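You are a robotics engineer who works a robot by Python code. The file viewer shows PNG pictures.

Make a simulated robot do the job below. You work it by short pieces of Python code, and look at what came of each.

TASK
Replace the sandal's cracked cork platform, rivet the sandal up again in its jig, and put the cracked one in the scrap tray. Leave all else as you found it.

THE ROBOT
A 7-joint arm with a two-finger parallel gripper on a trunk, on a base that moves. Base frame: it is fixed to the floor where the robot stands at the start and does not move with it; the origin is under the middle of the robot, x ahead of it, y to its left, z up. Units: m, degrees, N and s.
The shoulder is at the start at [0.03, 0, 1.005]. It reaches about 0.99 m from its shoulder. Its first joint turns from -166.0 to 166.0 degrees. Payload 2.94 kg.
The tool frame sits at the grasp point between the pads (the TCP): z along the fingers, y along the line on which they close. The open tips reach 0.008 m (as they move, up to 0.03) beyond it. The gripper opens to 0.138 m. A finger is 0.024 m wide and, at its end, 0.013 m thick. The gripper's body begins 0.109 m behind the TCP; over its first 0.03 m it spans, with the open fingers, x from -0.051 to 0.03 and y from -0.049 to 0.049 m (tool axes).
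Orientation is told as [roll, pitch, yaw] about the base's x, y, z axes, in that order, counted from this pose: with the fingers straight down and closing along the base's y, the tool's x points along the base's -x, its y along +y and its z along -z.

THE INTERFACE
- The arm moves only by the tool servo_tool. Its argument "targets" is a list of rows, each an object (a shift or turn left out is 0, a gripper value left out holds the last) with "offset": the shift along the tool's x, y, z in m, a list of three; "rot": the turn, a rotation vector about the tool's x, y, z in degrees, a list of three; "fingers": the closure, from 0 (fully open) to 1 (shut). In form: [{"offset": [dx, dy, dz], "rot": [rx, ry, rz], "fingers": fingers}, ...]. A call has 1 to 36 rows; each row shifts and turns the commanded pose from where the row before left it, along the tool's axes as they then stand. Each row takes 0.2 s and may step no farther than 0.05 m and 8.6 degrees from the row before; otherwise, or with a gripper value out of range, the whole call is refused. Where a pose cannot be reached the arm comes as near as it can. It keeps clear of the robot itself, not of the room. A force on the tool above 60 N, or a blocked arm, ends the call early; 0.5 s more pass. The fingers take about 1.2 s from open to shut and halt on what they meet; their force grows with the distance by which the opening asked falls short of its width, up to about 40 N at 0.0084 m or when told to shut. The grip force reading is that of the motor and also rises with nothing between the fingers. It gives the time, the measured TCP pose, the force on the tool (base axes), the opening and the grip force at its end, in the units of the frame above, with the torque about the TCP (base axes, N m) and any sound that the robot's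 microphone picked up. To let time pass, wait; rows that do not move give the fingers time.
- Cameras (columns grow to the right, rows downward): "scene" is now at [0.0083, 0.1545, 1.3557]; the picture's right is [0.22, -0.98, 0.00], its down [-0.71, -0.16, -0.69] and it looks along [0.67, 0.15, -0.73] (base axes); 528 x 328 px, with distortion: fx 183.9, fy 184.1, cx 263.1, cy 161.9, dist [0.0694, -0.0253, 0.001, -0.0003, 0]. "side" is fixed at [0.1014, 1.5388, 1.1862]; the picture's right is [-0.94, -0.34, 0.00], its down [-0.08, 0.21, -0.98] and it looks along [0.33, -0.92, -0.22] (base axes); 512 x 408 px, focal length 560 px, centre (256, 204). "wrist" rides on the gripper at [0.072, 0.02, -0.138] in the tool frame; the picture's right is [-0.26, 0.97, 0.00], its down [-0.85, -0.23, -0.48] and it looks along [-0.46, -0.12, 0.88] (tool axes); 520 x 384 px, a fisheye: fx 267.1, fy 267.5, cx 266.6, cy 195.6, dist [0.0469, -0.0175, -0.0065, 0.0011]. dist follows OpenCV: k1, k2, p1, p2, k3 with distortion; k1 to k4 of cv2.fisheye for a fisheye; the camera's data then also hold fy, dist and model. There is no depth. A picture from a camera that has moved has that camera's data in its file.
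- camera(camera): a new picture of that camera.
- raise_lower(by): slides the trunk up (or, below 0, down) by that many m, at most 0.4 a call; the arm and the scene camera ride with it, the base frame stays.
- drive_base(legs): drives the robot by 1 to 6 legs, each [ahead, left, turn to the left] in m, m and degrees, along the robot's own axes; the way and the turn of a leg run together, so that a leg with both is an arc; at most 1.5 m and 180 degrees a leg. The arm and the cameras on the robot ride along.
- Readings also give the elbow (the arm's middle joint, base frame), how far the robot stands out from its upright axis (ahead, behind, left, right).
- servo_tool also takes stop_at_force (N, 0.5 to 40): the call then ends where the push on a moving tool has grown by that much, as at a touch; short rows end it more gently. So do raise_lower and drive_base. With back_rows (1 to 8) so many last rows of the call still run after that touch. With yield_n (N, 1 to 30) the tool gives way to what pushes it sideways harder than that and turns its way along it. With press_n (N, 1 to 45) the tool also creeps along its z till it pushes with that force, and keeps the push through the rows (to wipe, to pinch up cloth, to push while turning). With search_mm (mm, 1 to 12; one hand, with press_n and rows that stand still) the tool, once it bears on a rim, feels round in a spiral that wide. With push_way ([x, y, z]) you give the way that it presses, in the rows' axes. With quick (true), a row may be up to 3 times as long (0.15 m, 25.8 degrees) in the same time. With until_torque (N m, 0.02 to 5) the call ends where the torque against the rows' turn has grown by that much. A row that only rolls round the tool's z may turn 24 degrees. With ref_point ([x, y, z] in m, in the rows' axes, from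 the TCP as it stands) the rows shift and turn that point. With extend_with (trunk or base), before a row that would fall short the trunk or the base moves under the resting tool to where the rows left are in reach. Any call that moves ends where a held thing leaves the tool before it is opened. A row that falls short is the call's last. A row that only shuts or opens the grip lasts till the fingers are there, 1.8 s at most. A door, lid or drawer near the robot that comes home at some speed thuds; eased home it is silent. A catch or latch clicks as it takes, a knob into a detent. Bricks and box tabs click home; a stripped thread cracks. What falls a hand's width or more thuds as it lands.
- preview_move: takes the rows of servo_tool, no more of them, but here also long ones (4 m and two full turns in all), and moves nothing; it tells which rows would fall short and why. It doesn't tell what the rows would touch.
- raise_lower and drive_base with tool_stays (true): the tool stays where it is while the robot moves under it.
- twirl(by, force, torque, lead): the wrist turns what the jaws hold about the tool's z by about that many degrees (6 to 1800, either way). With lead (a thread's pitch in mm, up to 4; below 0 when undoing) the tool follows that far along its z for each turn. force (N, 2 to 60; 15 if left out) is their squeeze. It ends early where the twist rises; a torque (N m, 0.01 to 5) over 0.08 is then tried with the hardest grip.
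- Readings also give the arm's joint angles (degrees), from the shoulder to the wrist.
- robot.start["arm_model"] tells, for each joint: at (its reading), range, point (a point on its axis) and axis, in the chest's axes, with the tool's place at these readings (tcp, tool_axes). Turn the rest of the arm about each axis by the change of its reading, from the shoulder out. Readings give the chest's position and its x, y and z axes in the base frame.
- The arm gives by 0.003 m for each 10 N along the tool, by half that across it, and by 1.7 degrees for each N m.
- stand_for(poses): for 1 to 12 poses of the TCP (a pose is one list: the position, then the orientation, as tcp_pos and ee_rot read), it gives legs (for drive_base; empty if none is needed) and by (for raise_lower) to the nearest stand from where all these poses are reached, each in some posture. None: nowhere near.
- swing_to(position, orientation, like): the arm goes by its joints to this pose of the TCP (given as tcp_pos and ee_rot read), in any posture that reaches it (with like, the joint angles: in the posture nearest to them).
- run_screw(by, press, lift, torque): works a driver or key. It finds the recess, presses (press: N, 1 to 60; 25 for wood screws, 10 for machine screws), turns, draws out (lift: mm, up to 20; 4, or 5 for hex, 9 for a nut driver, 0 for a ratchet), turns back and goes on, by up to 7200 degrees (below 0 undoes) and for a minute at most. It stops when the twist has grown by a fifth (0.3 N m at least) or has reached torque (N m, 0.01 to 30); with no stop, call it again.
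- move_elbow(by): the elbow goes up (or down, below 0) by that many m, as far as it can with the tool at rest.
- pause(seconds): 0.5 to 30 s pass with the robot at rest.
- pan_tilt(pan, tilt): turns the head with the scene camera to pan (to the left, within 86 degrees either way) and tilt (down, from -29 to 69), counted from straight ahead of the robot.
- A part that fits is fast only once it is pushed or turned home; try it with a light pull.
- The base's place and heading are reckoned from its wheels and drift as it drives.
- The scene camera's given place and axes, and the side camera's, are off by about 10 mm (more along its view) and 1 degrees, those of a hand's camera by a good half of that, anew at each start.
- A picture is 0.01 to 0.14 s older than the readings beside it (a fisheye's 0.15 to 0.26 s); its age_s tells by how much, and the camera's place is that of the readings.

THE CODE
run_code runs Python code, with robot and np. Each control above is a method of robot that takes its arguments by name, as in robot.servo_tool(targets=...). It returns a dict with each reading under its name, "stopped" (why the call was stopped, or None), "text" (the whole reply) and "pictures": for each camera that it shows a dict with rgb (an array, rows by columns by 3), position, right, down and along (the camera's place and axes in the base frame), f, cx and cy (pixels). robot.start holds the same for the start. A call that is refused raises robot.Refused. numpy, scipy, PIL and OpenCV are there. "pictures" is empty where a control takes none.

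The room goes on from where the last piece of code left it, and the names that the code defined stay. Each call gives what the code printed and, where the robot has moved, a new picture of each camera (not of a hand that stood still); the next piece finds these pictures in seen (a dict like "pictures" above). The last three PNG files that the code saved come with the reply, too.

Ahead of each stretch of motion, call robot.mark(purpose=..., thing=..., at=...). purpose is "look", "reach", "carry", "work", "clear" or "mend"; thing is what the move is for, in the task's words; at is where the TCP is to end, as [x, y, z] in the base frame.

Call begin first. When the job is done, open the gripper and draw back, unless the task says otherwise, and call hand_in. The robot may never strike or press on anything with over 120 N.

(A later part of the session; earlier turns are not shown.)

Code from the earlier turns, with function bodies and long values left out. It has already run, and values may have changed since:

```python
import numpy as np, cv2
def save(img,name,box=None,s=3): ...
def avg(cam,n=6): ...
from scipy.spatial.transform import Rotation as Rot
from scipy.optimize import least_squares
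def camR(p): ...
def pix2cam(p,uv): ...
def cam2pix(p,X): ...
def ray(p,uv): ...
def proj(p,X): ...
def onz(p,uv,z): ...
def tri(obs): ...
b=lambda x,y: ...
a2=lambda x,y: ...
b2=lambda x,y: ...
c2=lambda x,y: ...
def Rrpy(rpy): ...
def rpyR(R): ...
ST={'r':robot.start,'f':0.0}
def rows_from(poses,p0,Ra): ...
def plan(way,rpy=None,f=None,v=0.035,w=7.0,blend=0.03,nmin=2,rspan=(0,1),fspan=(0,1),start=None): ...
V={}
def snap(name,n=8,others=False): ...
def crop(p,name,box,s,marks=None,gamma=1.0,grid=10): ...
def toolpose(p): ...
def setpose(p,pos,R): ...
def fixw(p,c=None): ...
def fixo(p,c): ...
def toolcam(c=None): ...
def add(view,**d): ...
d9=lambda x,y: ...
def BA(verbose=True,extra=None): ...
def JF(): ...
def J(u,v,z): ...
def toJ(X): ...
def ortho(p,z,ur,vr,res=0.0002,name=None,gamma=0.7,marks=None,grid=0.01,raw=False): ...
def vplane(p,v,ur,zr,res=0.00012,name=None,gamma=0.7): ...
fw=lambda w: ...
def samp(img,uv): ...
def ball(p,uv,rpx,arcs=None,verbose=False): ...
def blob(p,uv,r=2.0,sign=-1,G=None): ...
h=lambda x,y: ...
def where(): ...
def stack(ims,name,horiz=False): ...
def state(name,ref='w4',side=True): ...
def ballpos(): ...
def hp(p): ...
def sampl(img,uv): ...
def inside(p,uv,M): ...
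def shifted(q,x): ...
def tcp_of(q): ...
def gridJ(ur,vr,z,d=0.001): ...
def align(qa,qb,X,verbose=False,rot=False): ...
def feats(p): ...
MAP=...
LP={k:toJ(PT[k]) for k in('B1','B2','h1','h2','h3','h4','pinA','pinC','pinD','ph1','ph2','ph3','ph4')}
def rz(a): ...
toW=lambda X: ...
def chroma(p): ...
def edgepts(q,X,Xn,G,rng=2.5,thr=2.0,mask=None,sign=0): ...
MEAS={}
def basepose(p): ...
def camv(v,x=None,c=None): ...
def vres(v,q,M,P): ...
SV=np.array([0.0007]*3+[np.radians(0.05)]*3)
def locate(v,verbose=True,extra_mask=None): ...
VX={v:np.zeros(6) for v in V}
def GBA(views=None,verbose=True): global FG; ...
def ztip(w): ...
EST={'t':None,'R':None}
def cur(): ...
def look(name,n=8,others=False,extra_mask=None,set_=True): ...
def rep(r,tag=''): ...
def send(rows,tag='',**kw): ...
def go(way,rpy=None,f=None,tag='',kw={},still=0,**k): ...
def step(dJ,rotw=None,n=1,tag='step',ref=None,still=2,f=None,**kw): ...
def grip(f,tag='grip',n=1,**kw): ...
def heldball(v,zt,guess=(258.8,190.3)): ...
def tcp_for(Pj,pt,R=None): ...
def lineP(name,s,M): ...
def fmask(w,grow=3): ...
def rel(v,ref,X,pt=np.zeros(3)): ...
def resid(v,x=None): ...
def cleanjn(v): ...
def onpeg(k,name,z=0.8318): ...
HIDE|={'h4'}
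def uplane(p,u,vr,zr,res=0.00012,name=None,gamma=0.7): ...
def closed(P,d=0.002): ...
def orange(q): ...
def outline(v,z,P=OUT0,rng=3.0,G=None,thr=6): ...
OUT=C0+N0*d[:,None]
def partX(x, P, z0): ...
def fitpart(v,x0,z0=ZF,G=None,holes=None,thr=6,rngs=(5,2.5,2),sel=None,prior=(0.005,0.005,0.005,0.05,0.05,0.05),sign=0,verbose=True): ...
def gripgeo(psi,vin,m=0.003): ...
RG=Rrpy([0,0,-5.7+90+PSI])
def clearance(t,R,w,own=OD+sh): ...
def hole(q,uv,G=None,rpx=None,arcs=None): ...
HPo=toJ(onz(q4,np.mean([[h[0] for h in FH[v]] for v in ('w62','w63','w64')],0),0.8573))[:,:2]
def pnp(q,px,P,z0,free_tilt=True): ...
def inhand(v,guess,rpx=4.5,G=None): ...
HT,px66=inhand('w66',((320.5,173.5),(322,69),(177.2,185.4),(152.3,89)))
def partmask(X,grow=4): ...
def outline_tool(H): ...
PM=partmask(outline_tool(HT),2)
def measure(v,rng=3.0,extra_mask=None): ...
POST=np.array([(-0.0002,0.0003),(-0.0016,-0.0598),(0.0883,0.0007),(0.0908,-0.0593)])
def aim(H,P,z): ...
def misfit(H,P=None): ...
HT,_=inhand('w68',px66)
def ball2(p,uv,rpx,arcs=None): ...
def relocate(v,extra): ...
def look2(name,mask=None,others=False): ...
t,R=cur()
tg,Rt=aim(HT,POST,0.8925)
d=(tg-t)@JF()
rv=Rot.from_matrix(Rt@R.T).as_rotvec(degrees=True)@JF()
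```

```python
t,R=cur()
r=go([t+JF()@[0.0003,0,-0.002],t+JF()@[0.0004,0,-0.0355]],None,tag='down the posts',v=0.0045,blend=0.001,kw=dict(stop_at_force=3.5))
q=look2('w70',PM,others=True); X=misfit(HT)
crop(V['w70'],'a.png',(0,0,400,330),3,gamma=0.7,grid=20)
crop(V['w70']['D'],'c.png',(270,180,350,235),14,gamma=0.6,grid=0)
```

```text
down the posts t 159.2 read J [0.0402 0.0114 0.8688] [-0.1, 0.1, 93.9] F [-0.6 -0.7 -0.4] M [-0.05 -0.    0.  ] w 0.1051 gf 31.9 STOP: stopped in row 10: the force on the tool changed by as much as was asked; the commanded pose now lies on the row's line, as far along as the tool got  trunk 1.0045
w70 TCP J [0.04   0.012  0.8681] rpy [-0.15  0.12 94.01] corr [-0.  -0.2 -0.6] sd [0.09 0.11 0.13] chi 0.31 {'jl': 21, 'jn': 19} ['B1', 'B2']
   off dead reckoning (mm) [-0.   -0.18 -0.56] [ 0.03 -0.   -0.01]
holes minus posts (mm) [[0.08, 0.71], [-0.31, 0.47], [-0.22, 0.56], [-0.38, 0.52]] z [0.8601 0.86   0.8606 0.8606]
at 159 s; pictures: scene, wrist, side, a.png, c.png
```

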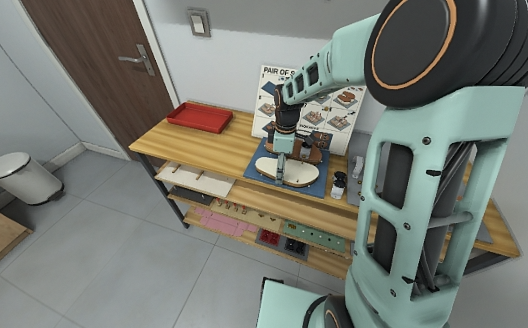

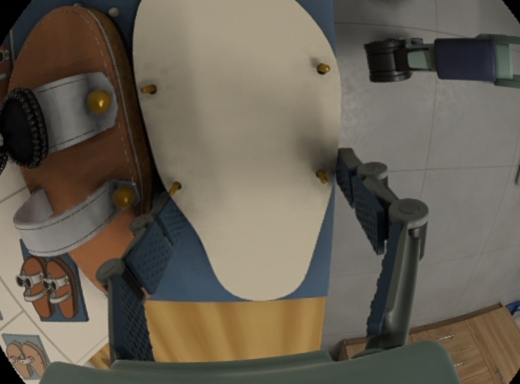

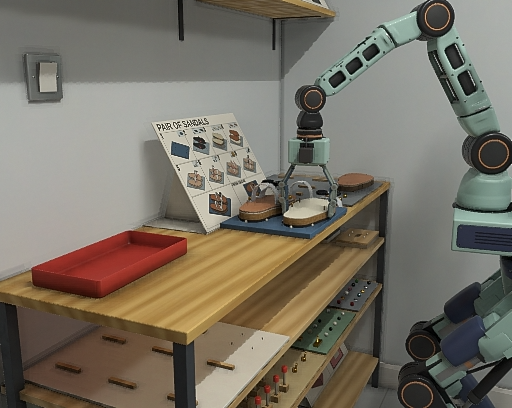

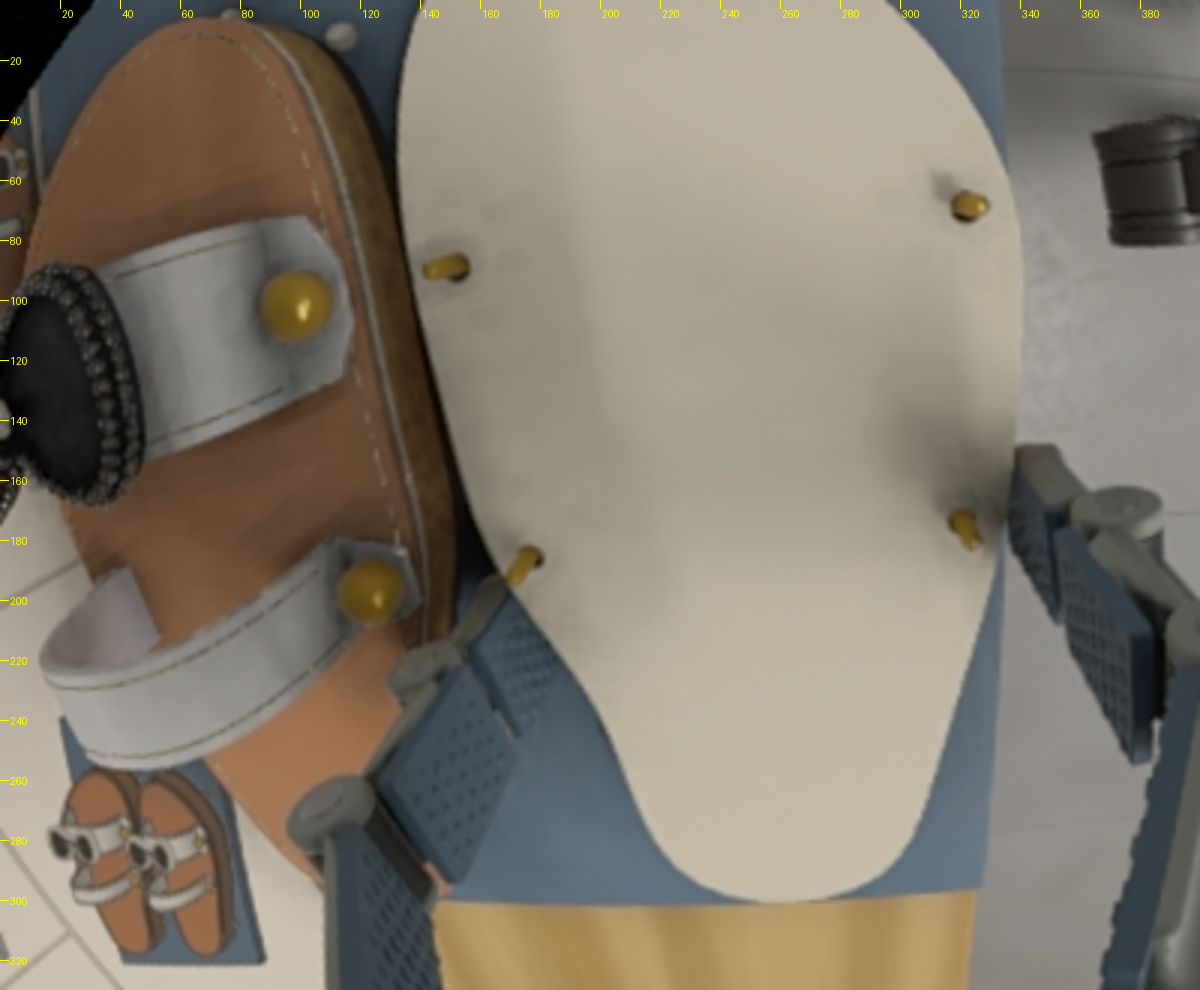

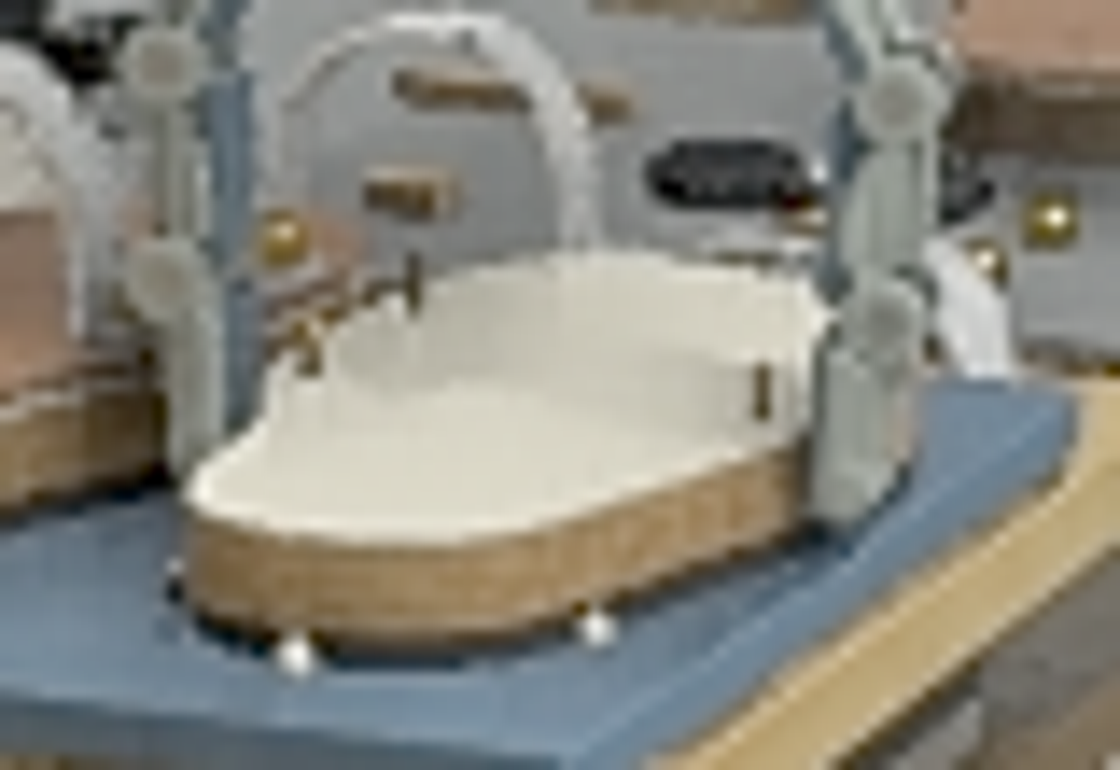

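```python
POST=POST+[-0.0001,0.0001]
t,R=cur()
robot.mark(purpose='clear',thing='new cork platform',at=[float(x) for x in t+[0,0,0.05]])
r=grip(fw(0.113),'release')
robot.mark(purpose='reach',thing='leather footbed',at=[float(x) for x in J(0.057,-0.470,0.876)])
r=go([t+[0,0,0.048],J(0.040,-0.15,0.918),J(0.057,-0.470,0.912),J(0.057,-0.470,0.889)],RG,fw(0.097),tag='to footbed',blend=0.025,v=0.04,fspan=(0.3,0.7),still=3)
for i in range(4): LP['fh%d'%(i+1)]=np.r_[HPo[i],0.8573]
q=look('w71',others=True)
crop(V['w71'],'a.png',(0,0,520,384),2.5,gamma=0.8,grid=20,marks=proj(q,toW(np.c_[HPo,[0.8573]*4])))
crop(V['w71']['D'],'c.png',(260,150,400,240),9,gamma=0.7,grid=0)
```

```text
release t 159.7 read J [0.0402 0.0114 0.8687] [-0.1, 0.1, 93.9] F(mean) [0.1 0.3 0.2] M [0.02 0.01 0.02] w 0.1132 gf 0.0   trunk 1.0045
to footbed t 163.6 read J [ 0.0568 -0.4676  0.8907] [0.2, 0.3, 94.4] F(mean) [ 0.1 -0.1 -0.5] M [ 0.01 -0.01 -0.01] w 0.0969 gf 0.2   trunk 1.0045
w71 TCP J [ 0.0563 -0.4688  0.8905] rpy [ 0.18  0.28 94.32] corr [-0.2 -1.5 -1. ] sd [0.1  0.14 0.25] chi 0.61 {'ml': 17, 'mn': 25} ['K1', 'K3', 'K2', 'K4', 'fh1', 'fh2', 'fh3', 'fh4']
   off dead reckoning (mm) [-0.61  1.35  1.52] [-0.29  0.16  0.02]
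at 164 s; pictures: scene, wrist, side, a.png, c.png
```

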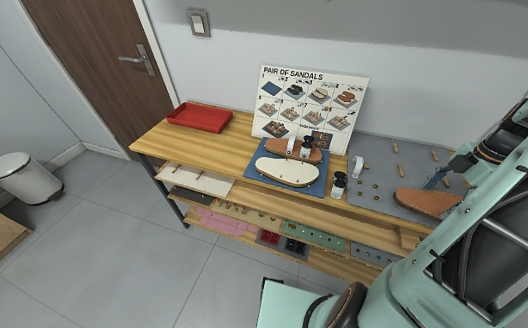

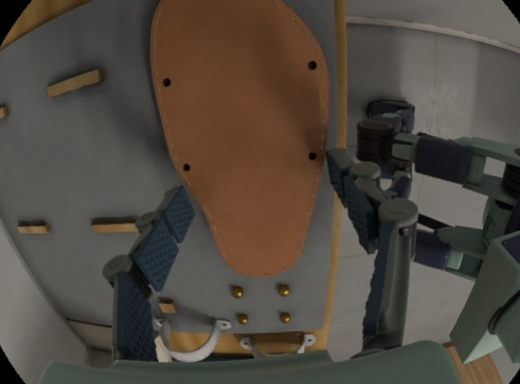

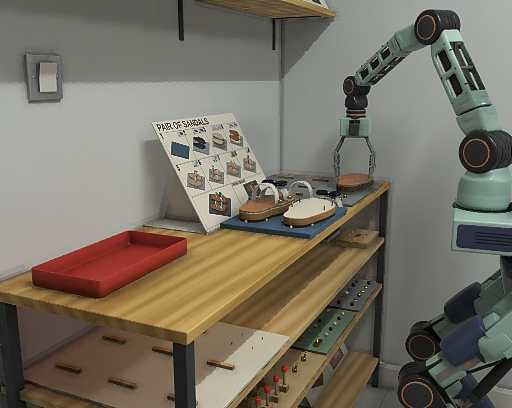

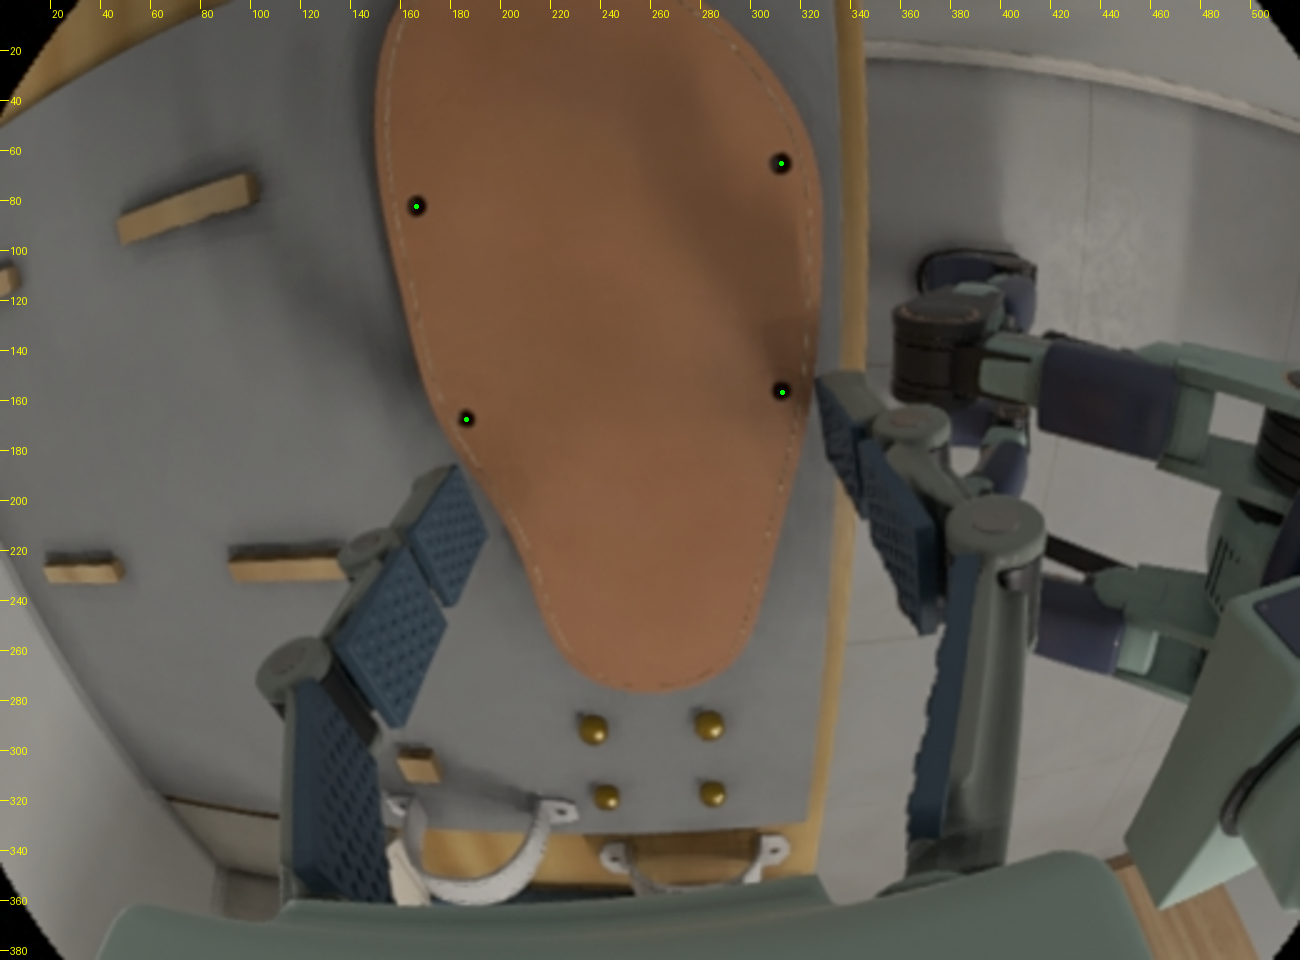

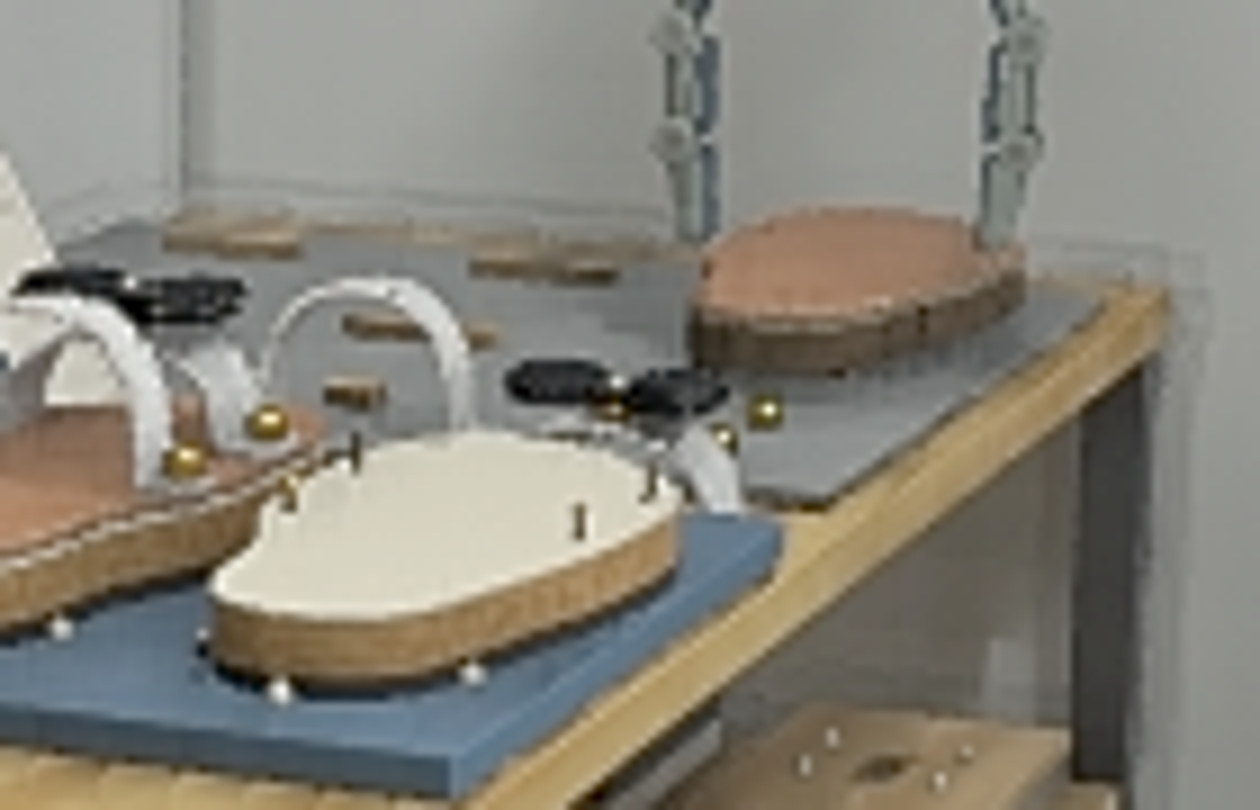

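```python
t,R=cur(); Rl=Rot.from_rotvec(0.7*Rot.from_matrix(Rrpy([0,0,94.2])@R.T).as_rotvec()).as_matrix()@R
r=go([J(0.0568,-0.4697,0.884),J(0.0568,-0.4697,0.8775)],Rl,tag='feel top',v=0.0025,blend=0.001,rspan=(0,0.45),kw=dict(stop_at_force=3))
q=look('w72')
H72,px72=inhand('w72',proj(q,toW(np.c_[HPo,[0.8573]*4])))
def plane_at(H,xy):
    A=np.c_[H[:,:2],np.ones(4)]; c=np.linalg.lstsq(A,H[:,2],rcond=None)[0]; return np.c_[np.atleast_2d(xy),np.ones(len(np.atleast_2d(xy)))]@c
w=ST['r']['grip_width']; print('top plane under the tips (tool z)',plane_at(H72,[(0.011,w/2+0.002),(0.011,-w/2-0.002)]),'model tip',ztip(w))
crop(V['w72'],'a.png',(130,120,400,260),5,gamma=0.7,grid=10)
```

```text
feel top t 165.6 read J [ 0.0577 -0.4703  0.8814] [0.1, 0.3, 94.4] F [ 0.5 -0.8  1.2] M [ 0.02 -0.04 -0.01] w 0.0969 gf 0.1 STOP: stopped in row 8: the force on the tool changed by as much as was asked; the commanded pose now lies on the row's line, as far along as the tool got  trunk 1.0045
w72 TCP J [ 0.0572 -0.4709  0.8808] rpy [ 0.15  0.32 94.28] corr [-0.7 -1.3 -0.7] sd [0.09 0.14 0.25] chi 0.66 {'ml': 15, 'mn': 21} ['K1', 'K3', 'K2', 'K4', 'fh1', 'fh2', 'fh3', 'fh4']
   off dead reckoning (mm) [-0.58 -1.38 -0.65] [-0.11 -0.01  0.02]
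w72 holes centre in tool [0.0403 0.0028 0.0242] rot (J axes at RG) [ 0.11 -0.28 -0.01] sd [0.04 0.05 0.11] [0.18 0.2  0.04] res [-0.02 -0.02  0.06 -0.05 -0.1  -0.04  0.06  0.11]
top plane under the tips (tool z) [0.0244 0.0239] model tip 0.02322
at 166 s; pictures: scene, wrist, side, a.png
```

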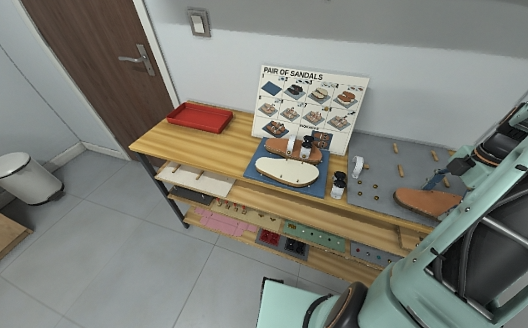

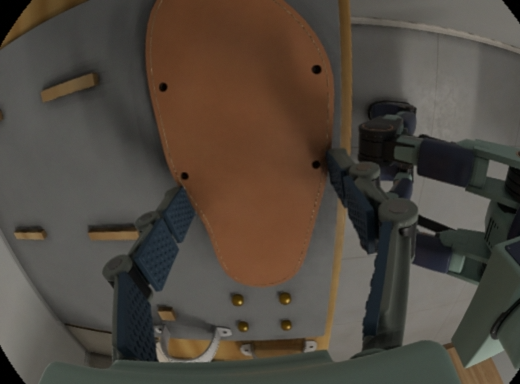

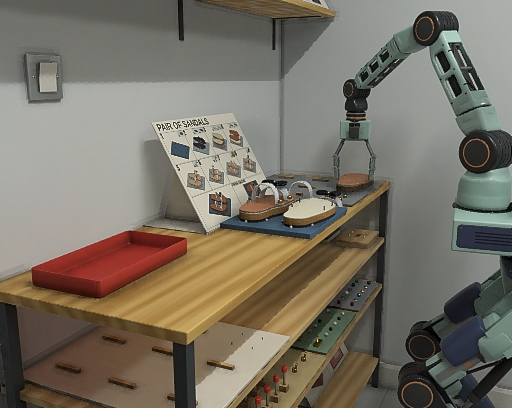

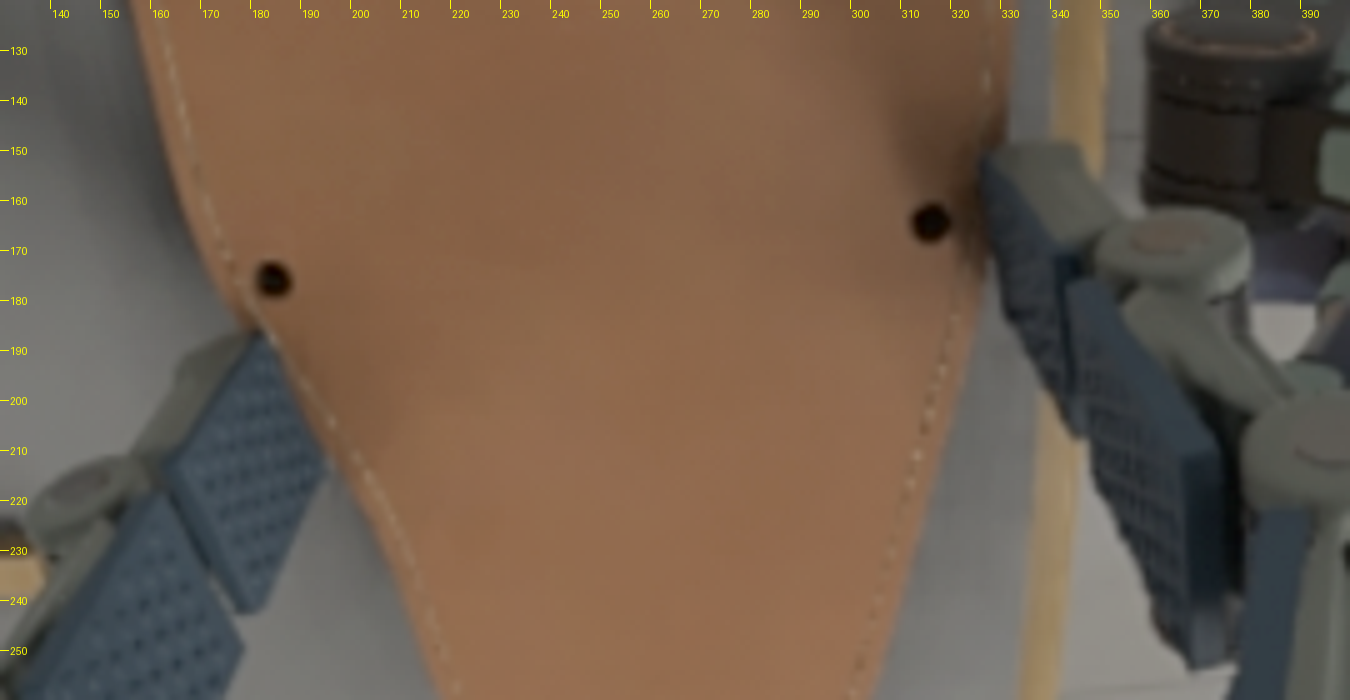

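```python
r=send([{'fingers':fw(0.107)},{'fingers':fw(0.113)},{'offset':[0,0,0.002]},{'offset':[0,0,0.0025]},{},{},{}],'open and sink',stop_at_force=4)
q=look('w73')
H73,px73=inhand('w73',proj(q,toW(np.c_[HPo,[0.8573]*4])))
zz=plane_at(H73,[(0.011,0.053),(0.011,-0.053)]); print('plane',zz,'tips below top when closed (mm)',((ztip(0.1055)+0.0007-zz)*1000).round(2))
```

```text
open and sink t 167.6 read J [ 0.0579 -0.4715  0.876 ] [0.2, -0.3, 94.4] F(mean) [-0.1 -0.1 -0.2] M [-0.03 -0.03  0.  ] w 0.1137 gf 0.1   trunk 1.0045
w73 TCP J [ 0.0572 -0.4718  0.8753] rpy [ 0.13 -0.17 94.3 ] corr [-0.4 -0.9 -0.7] sd [0.09 0.13 0.2 ] chi 0.53 {'ml': 19, 'mn': 30} ['K1', 'K3', 'K2', 'K4', 'fh1', 'fh2', 'fh3', 'fh4']
   off dead reckoning (mm) [-0.02 -0.86 -1.  ] [0.48 0.02 0.02]
w73 holes centre in tool [0.0396 0.0026 0.0182] rot (J axes at RG) [-0.25 -0.56 -0.07] sd [0.04 0.05 0.1 ] [0.17 0.18 0.04] res [ 0.06 -0.02 -0.02  0.04 -0.03 -0.03 -0.    0.01]
plane [0.0188 0.0179] tips below top when closed (mm) [2.92 3.86]
at 168 s; pictures: scene, wrist, side
```

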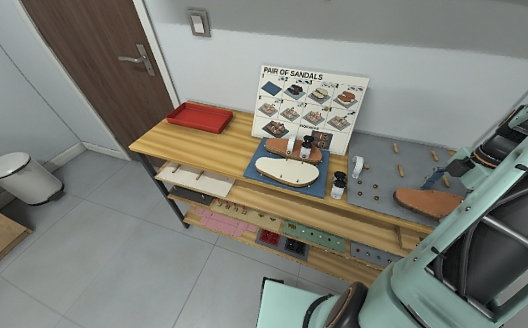

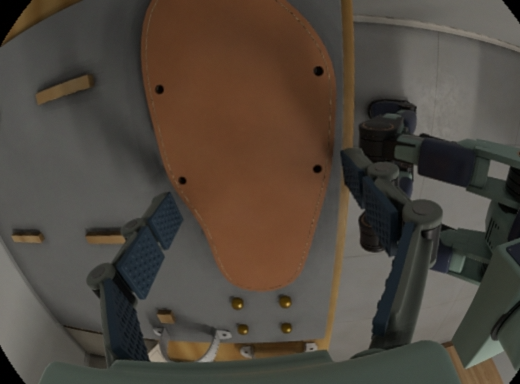

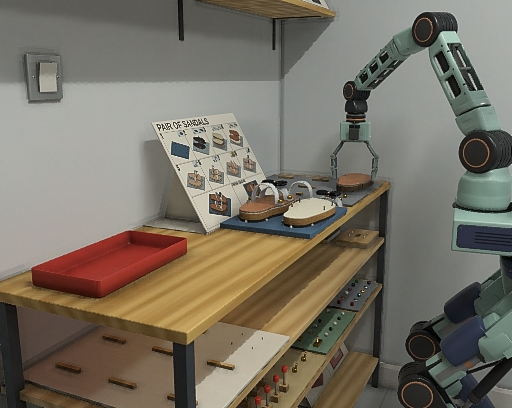

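```python
r=send([{'offset':[0,0,-0.0004],'fingers':fw(0.108)},{'fingers':fw(0.0995)},{},{}],'grip footbed')
q=look('w74')
H74,px74=inhand('w74',px73); w=ST['r']['grip_width']
zz=plane_at(H74,[(0.011,0.053),(0.011,-0.053)]); print('plane',zz,'tips below top (mm)',((ztip(w)+0.0007-zz)*1000).round(2))
crop(V['w74'],'a.png',(130,120,400,260),5,gamma=0.7,grid=10)
```

```text
grip footbed t 169.0 read J [ 0.0579 -0.4715  0.8764] [0.2, -0.3, 94.4] F(mean) [ 0.2 -0.1  0.6] M [ 0.01 -0.01  0.01] w 0.106 gf 23.7   trunk 1.0045
w74 TCP J [ 0.0573 -0.4719  0.8758] rpy [ 0.16 -0.13 94.35] corr [-0.3 -0.9 -0.5] sd [0.09 0.13 0.21] chi 0.55 {'ml': 17, 'mn': 26} ['K1', 'K3', 'K2', 'K4', 'fh1', 'fh2', 'fh3', 'fh4']
   off dead reckoning (mm) [ 0.14 -0.06  0.15] [-0.04  0.03  0.05]
w74 holes centre in tool [0.0395 0.0028 0.0187] rot (J axes at RG) [-0.39 -0.35 -0.05] sd [0.04 0.05 0.1 ] [0.17 0.19 0.04] res [-0.02 -0.01  0.04 -0.04 -0.06 -0.02  0.04  0.06]
plane [0.0191 0.0186] tips below top (mm) [2.46 2.96]
at 169 s; pictures: scene, wrist, side, a.png
```

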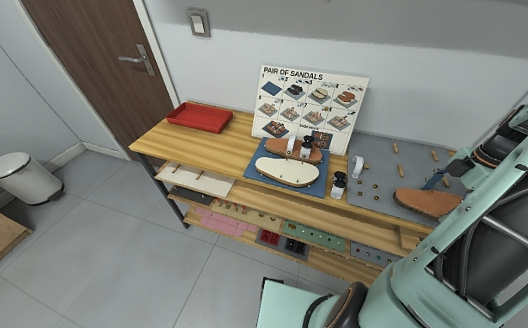

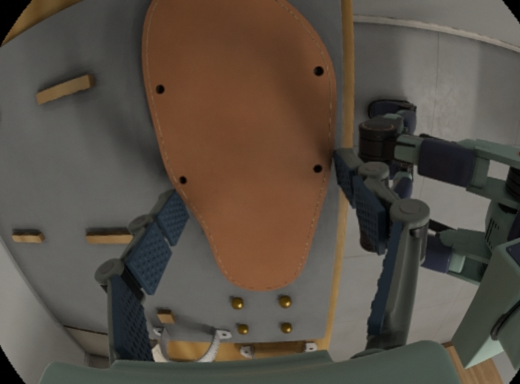

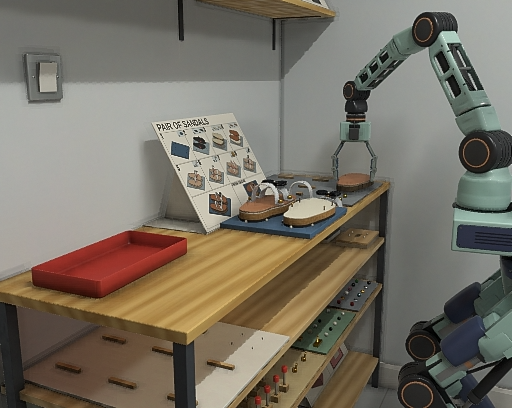

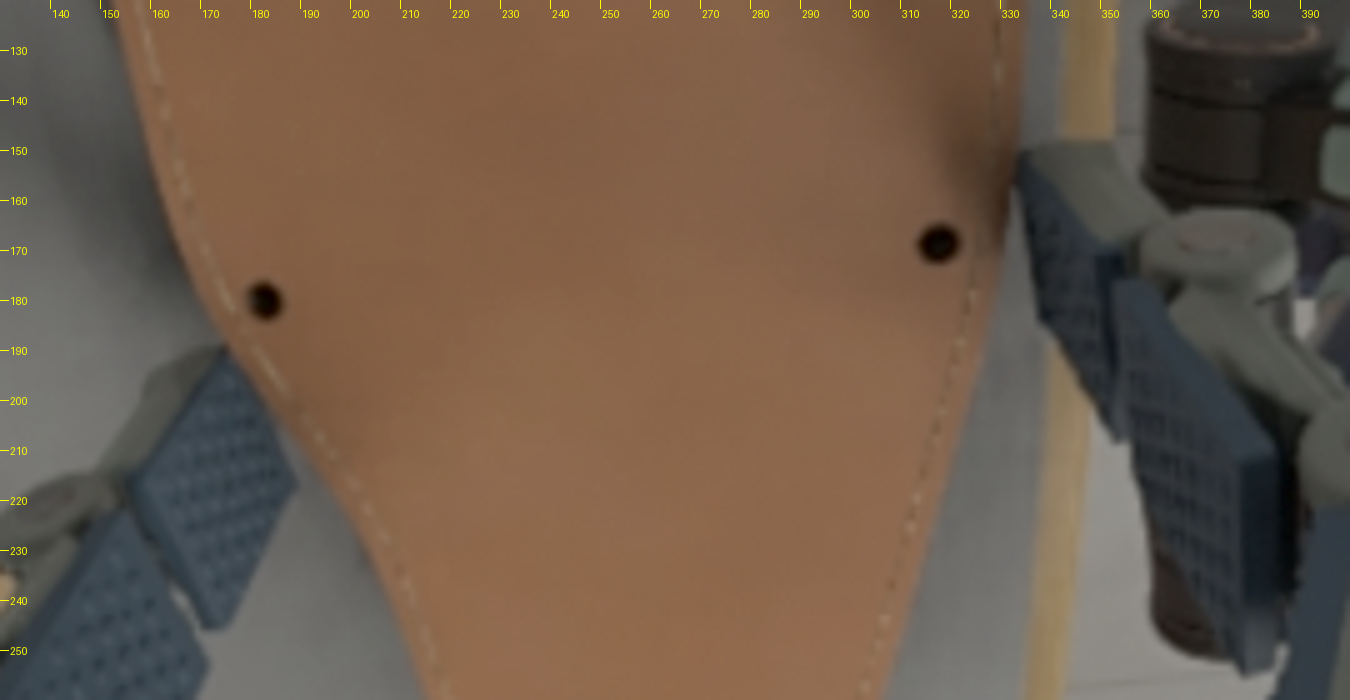

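```python
for i in range(4): HIDE.add('fh%d'%(i+1))
robot.mark(purpose='carry',thing='leather footbed',at=[float(x) for x in J(0.040,0.010,0.883)])
r=step([0,0,0.010],n=3,tag='lift',still=3)
PM=partmask(outline_tool(H74),2)
q=look('w75',others=True,extra_mask=PM)
H75,px75=inhand('w75',px74); w=ST['r']['grip_width']
zz=plane_at(H75,[(0.011,0.053),(0.011,-0.053)]); print('tips below top (mm)',((ztip(w)+0.0007-zz)*1000).round(2))
crop(V['w75']['D'],'c.png',(320,160,390,205),16,gamma=0.7,grid=0)
```

```text
lift t 170.3 read J [ 0.056  -0.4723  0.8869] [0.2, -0.3, 94.4] F(mean) [-0.1  0.3 -0.4] M [0.05 0.   0.01] w 0.106 gf 23.3   trunk 1.0045
w75 TCP J [ 0.0575 -0.4732  0.8869] rpy [ 0.23 -0.32 94.41] corr [ 0.2 -2.1  0.6] sd [0.15 0.64 0.43] chi 0.6 {'ml': 18, 'mn': 21} ['K1', 'K3', 'K2', 'K4']
   off dead reckoning (mm) [ 0.2  -1.32  1.03] [0.18 0.09 0.05]
w75 holes centre in tool [0.0395 0.0029 0.0187] rot (J axes at RG) [-0.38 -0.69 -0.1 ] sd [0.04 0.05 0.1 ] [0.17 0.19 0.04] res [-0.07  0.02  0.04 -0.05  0.    0.02  0.02  0.02]
tips below top (mm) [2.09 3.22]
at 170 s; pictures: scene, wrist, side, c.png
```

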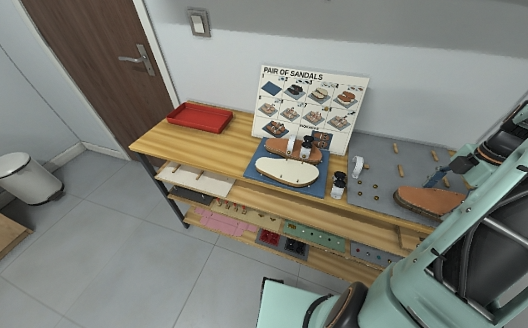

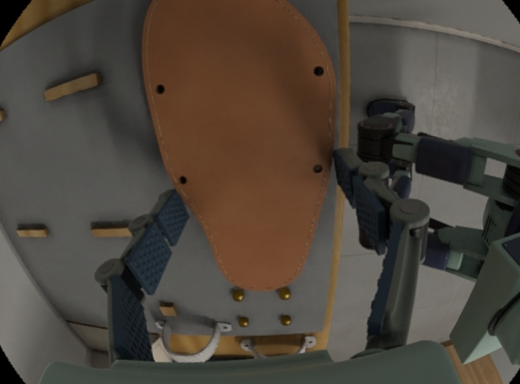

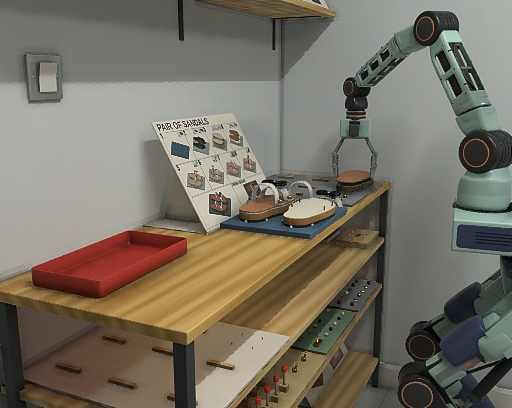

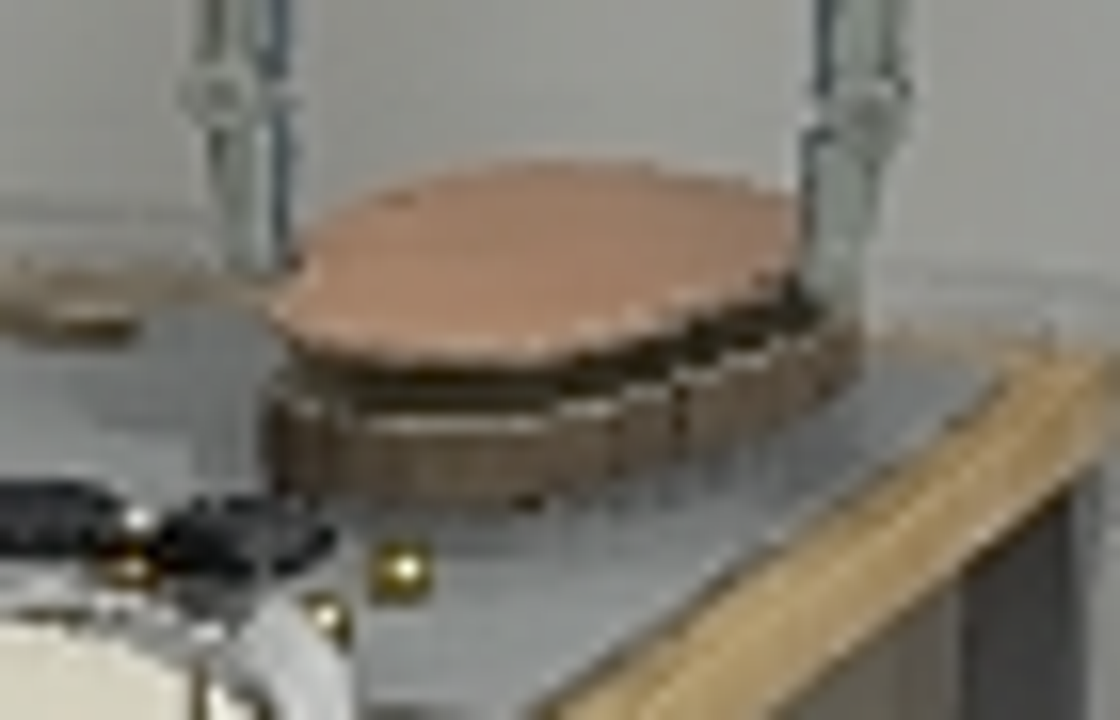

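```python
HT=(H74+H75)/2
tg,Rt=aim(HT,POST,0.8825); print(toJ(tg),rpyR(Rt))
t,R=cur()
r=go([t+[0,0,0.033],J(0.042,-0.15,0.920),tg+[0,0,0.016],tg],Rt,tag='carry footbed',blend=0.02,v=0.032,still=3)
q=look2('w76',PM,others=True)
H76,px76=inhand('w76',px75); X=misfit(H76)
crop(V['w76'],'a.png',(0,0,400,330),3,gamma=0.7,grid=20)
crop(V['w76']['D'],'c.png',(270,180,350,235),14,gamma=0.6,grid=0)
```

```text
[0.0404 0.0099 0.9015] [ 0.4417 -0.4692 94.1577]
carry footbed t 174.8 read J [0.0407 0.0128 0.8995] [0.4, -0.1, 94.0] F(mean) [ 0.3 -0.  -0.8] M [ 0.01  0.01 -0.02] w 0.106 gf 22.9   trunk 1.0045
w76 TCP J [0.0413 0.0124 0.8995] rpy [ 0.27 -0.29 93.91] corr [ 0.7 -0.7 -0.2] sd [0.13 0.16 0.28] chi 0.58 {'jl': 12, 'jn': 17} ['B1', 'B2']
   off dead reckoning (mm) [ 0.85  2.46 -2.01] [-0.17 -0.18 -0.25]
w76 holes centre in tool [0.0394 0.0032 0.0195] rot (J axes at RG) [-0.97 -2.44 -0.22] sd [0.04 0.05 0.1 ] [0.17 0.19 0.04] res [-0.25  0.1   0.08 -0.16  0.16  0.11  0.01 -0.05]
holes minus posts (mm) [[0.89, 2.88], [0.17, 2.66], [0.53, 2.29], [0.04, 2.25]] z [0.8778 0.8785 0.881  0.8819]
at 175 s; pictures: scene, wrist, side, a.png, c.png
```

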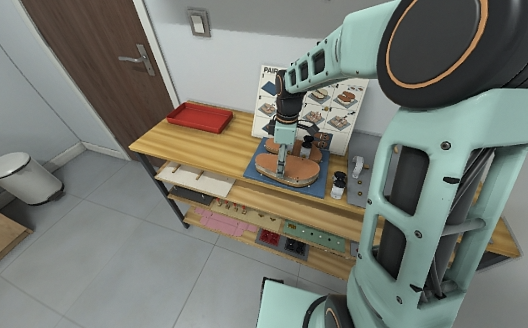

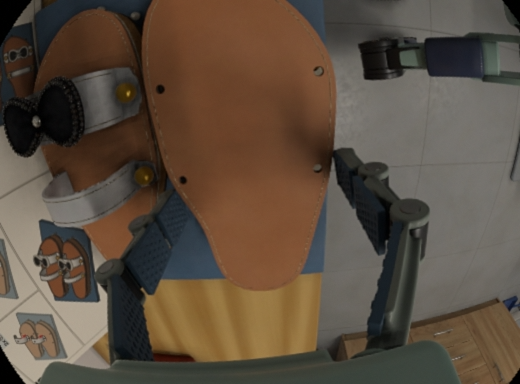

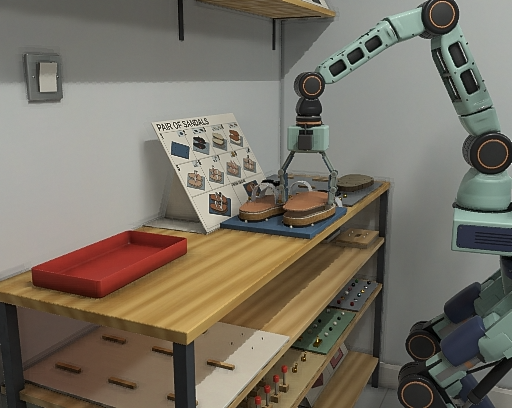

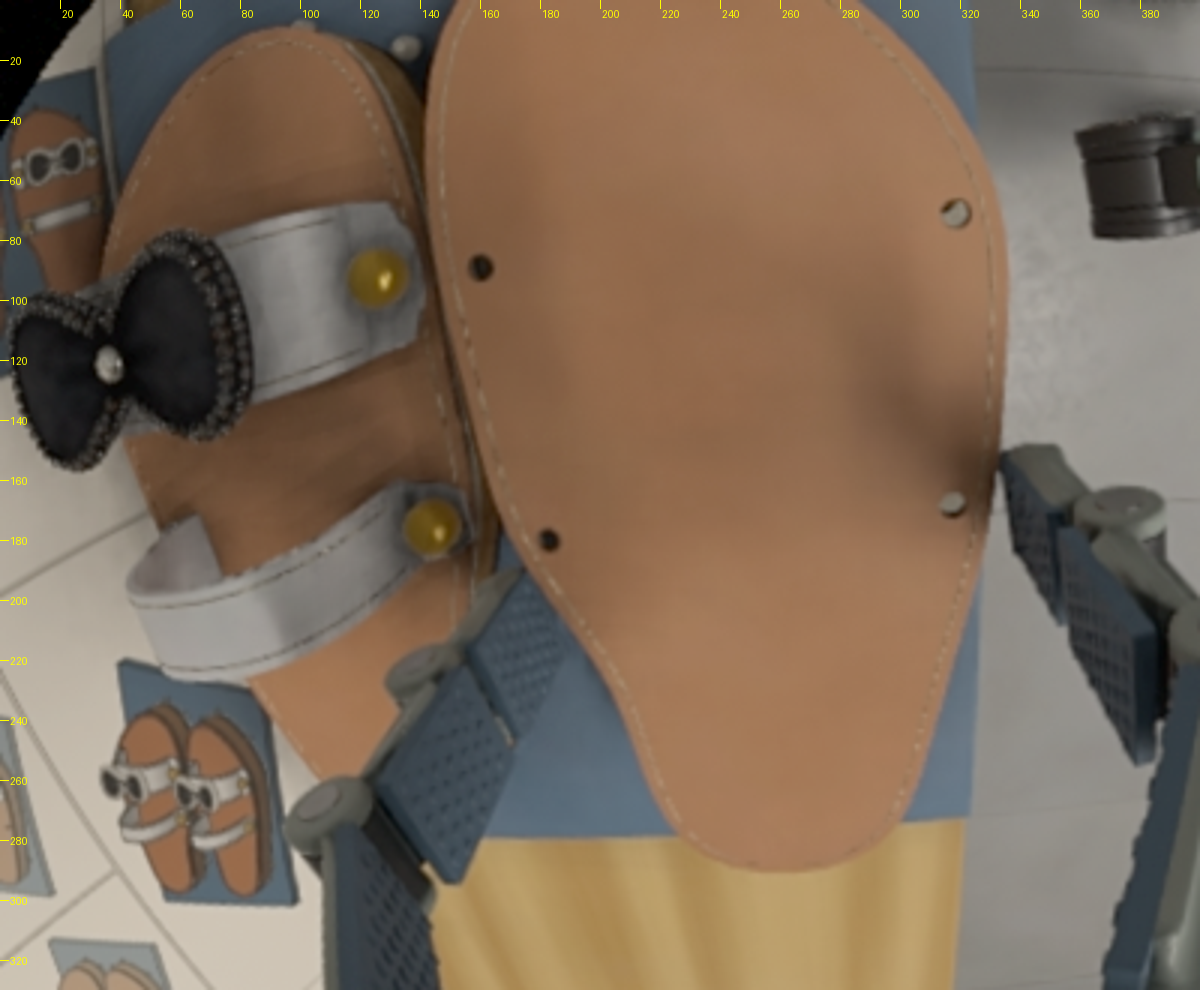

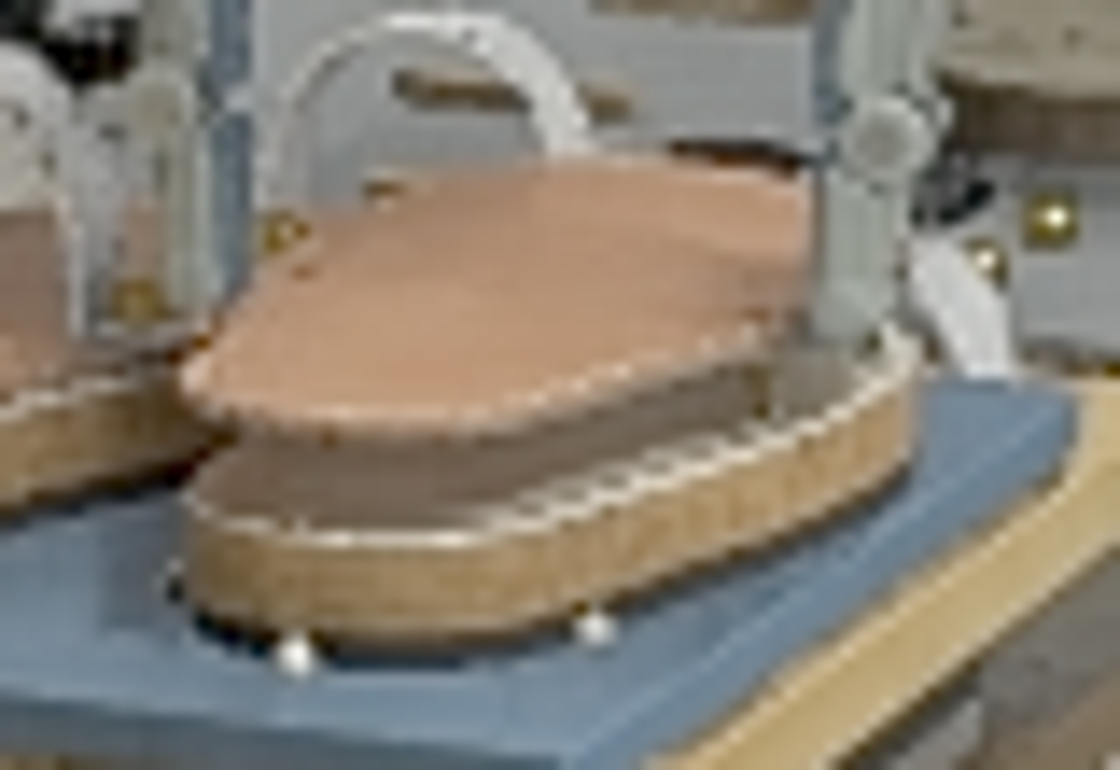

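```python
def inhand_outline(v,H,G=None,sel=None):
    tc=toolcam(); X=outline_tool(H); Xn=np.roll(X,-1,0); q=dict(tc); q['r']=V[v]['r']
    ok,uv,n=edgepts(q,X,Xn,orange(V[v]) if G is None else G,rng=2.5,thr=8); d=((uv-proj(tc,X))*n).sum(1); return ok,d,n,X
o1,d1,n_,Xo=inhand_outline('w75',HT); o2,d2,_,_=inhand_outline('w76',HT); ok=o1&o2
for a in range(0,len(ok),25): 
    s=ok[a:a+25]
    if s.sum()>4: print((OUT[a+12 if a+12<len(OUT) else a]*1000).round(0),'edge moved px',np.median((d2-d1)[a:a+25][s]).round(2),end=' | ')
print(); print(px75.round(2),px76.round(2)); X=misfit(HT)
t,R=cur(); tg,Rt=aim(HT,POST,0.8795); d=(tg-t)@JF(); rv=Rot.from_matrix(Rt@R.T).as_rotvec(degrees=True)@JF(); print(d,rv)
r=step([d[0]*0.7,d[1]*0.7,-0.0007],rotw=rv*[0,0,0.6],n=2,tag='align',still=3,stop_at_force=2.5)
q=look2('w77',PM); X=misfit(HT)
stack([crop(V['w77'],None,(int(p[0])-12,int(p[1])-12,int(p[0])+12,int(p[1])+12),14,gamma=0.6,grid=0,marks=proj(q,toW(np.r_[POST[i],0.872]))) for i,p in enumerate(px75)],'a.png',True)
```

```text
[ 23. 104.] edge moved px -0.22 | [ 4. 59.] edge moved px 0.05 | [-7. 10.] edge moved px -0.05 | [  2. -86.] edge moved px 0.02 | [  86. -116.] edge moved px 0.13 | [100. -70.] edge moved px 0.07 | [ 99. -20.] edge moved px -0.02 | [87. 28.] edge moved px 0.18 | [79. 77.] edge moved px 0.12 | [ 48. 110.] edge moved px -0.2 | 
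[[317.82 168.75]
 [318.88  71.26]
 [182.86 180.27]
 [160.08  89.4 ]] [[317.69 167.29]
 [318.88  71.38]
 [182.98 180.19]
 [160.17  89.41]]
holes minus posts (mm) [[1.16, 2.76], [0.61, 2.53], [0.85, 2.38], [0.54, 2.34]] z [0.8804 0.8805 0.8807 0.8808]
[-0.0009 -0.0026 -0.001 ] [0.1469 0.1982 0.2512]
align t 176.0 read J [0.0405 0.0112 0.8982] [0.4, -0.1, 94.0] F(mean) [-0.1  0.  -0.5] M [ 0.   -0.01  0.02] w 0.106 gf 23.5   trunk 1.0045
w77 TCP J [0.041  0.0108 0.8984] rpy [ 0.31 -0.22 93.87] corr [ 0.2 -1.1 -0.2] sd [0.13 0.16 0.31] chi 0.66 {'jl': 13, 'jn': 17} ['B1', 'B2']
   off dead reckoning (mm) [ 0.29  0.18 -0.4 ] [-0.07  0.03 -0.19]
holes minus posts (mm) [[0.8, 1.14], [0.21, 0.91], [0.49, 0.7], [0.15, 0.66]] z [0.8793 0.8795 0.8796 0.8798]
at 176 s; pictures: scene, wrist, side, a.png
```

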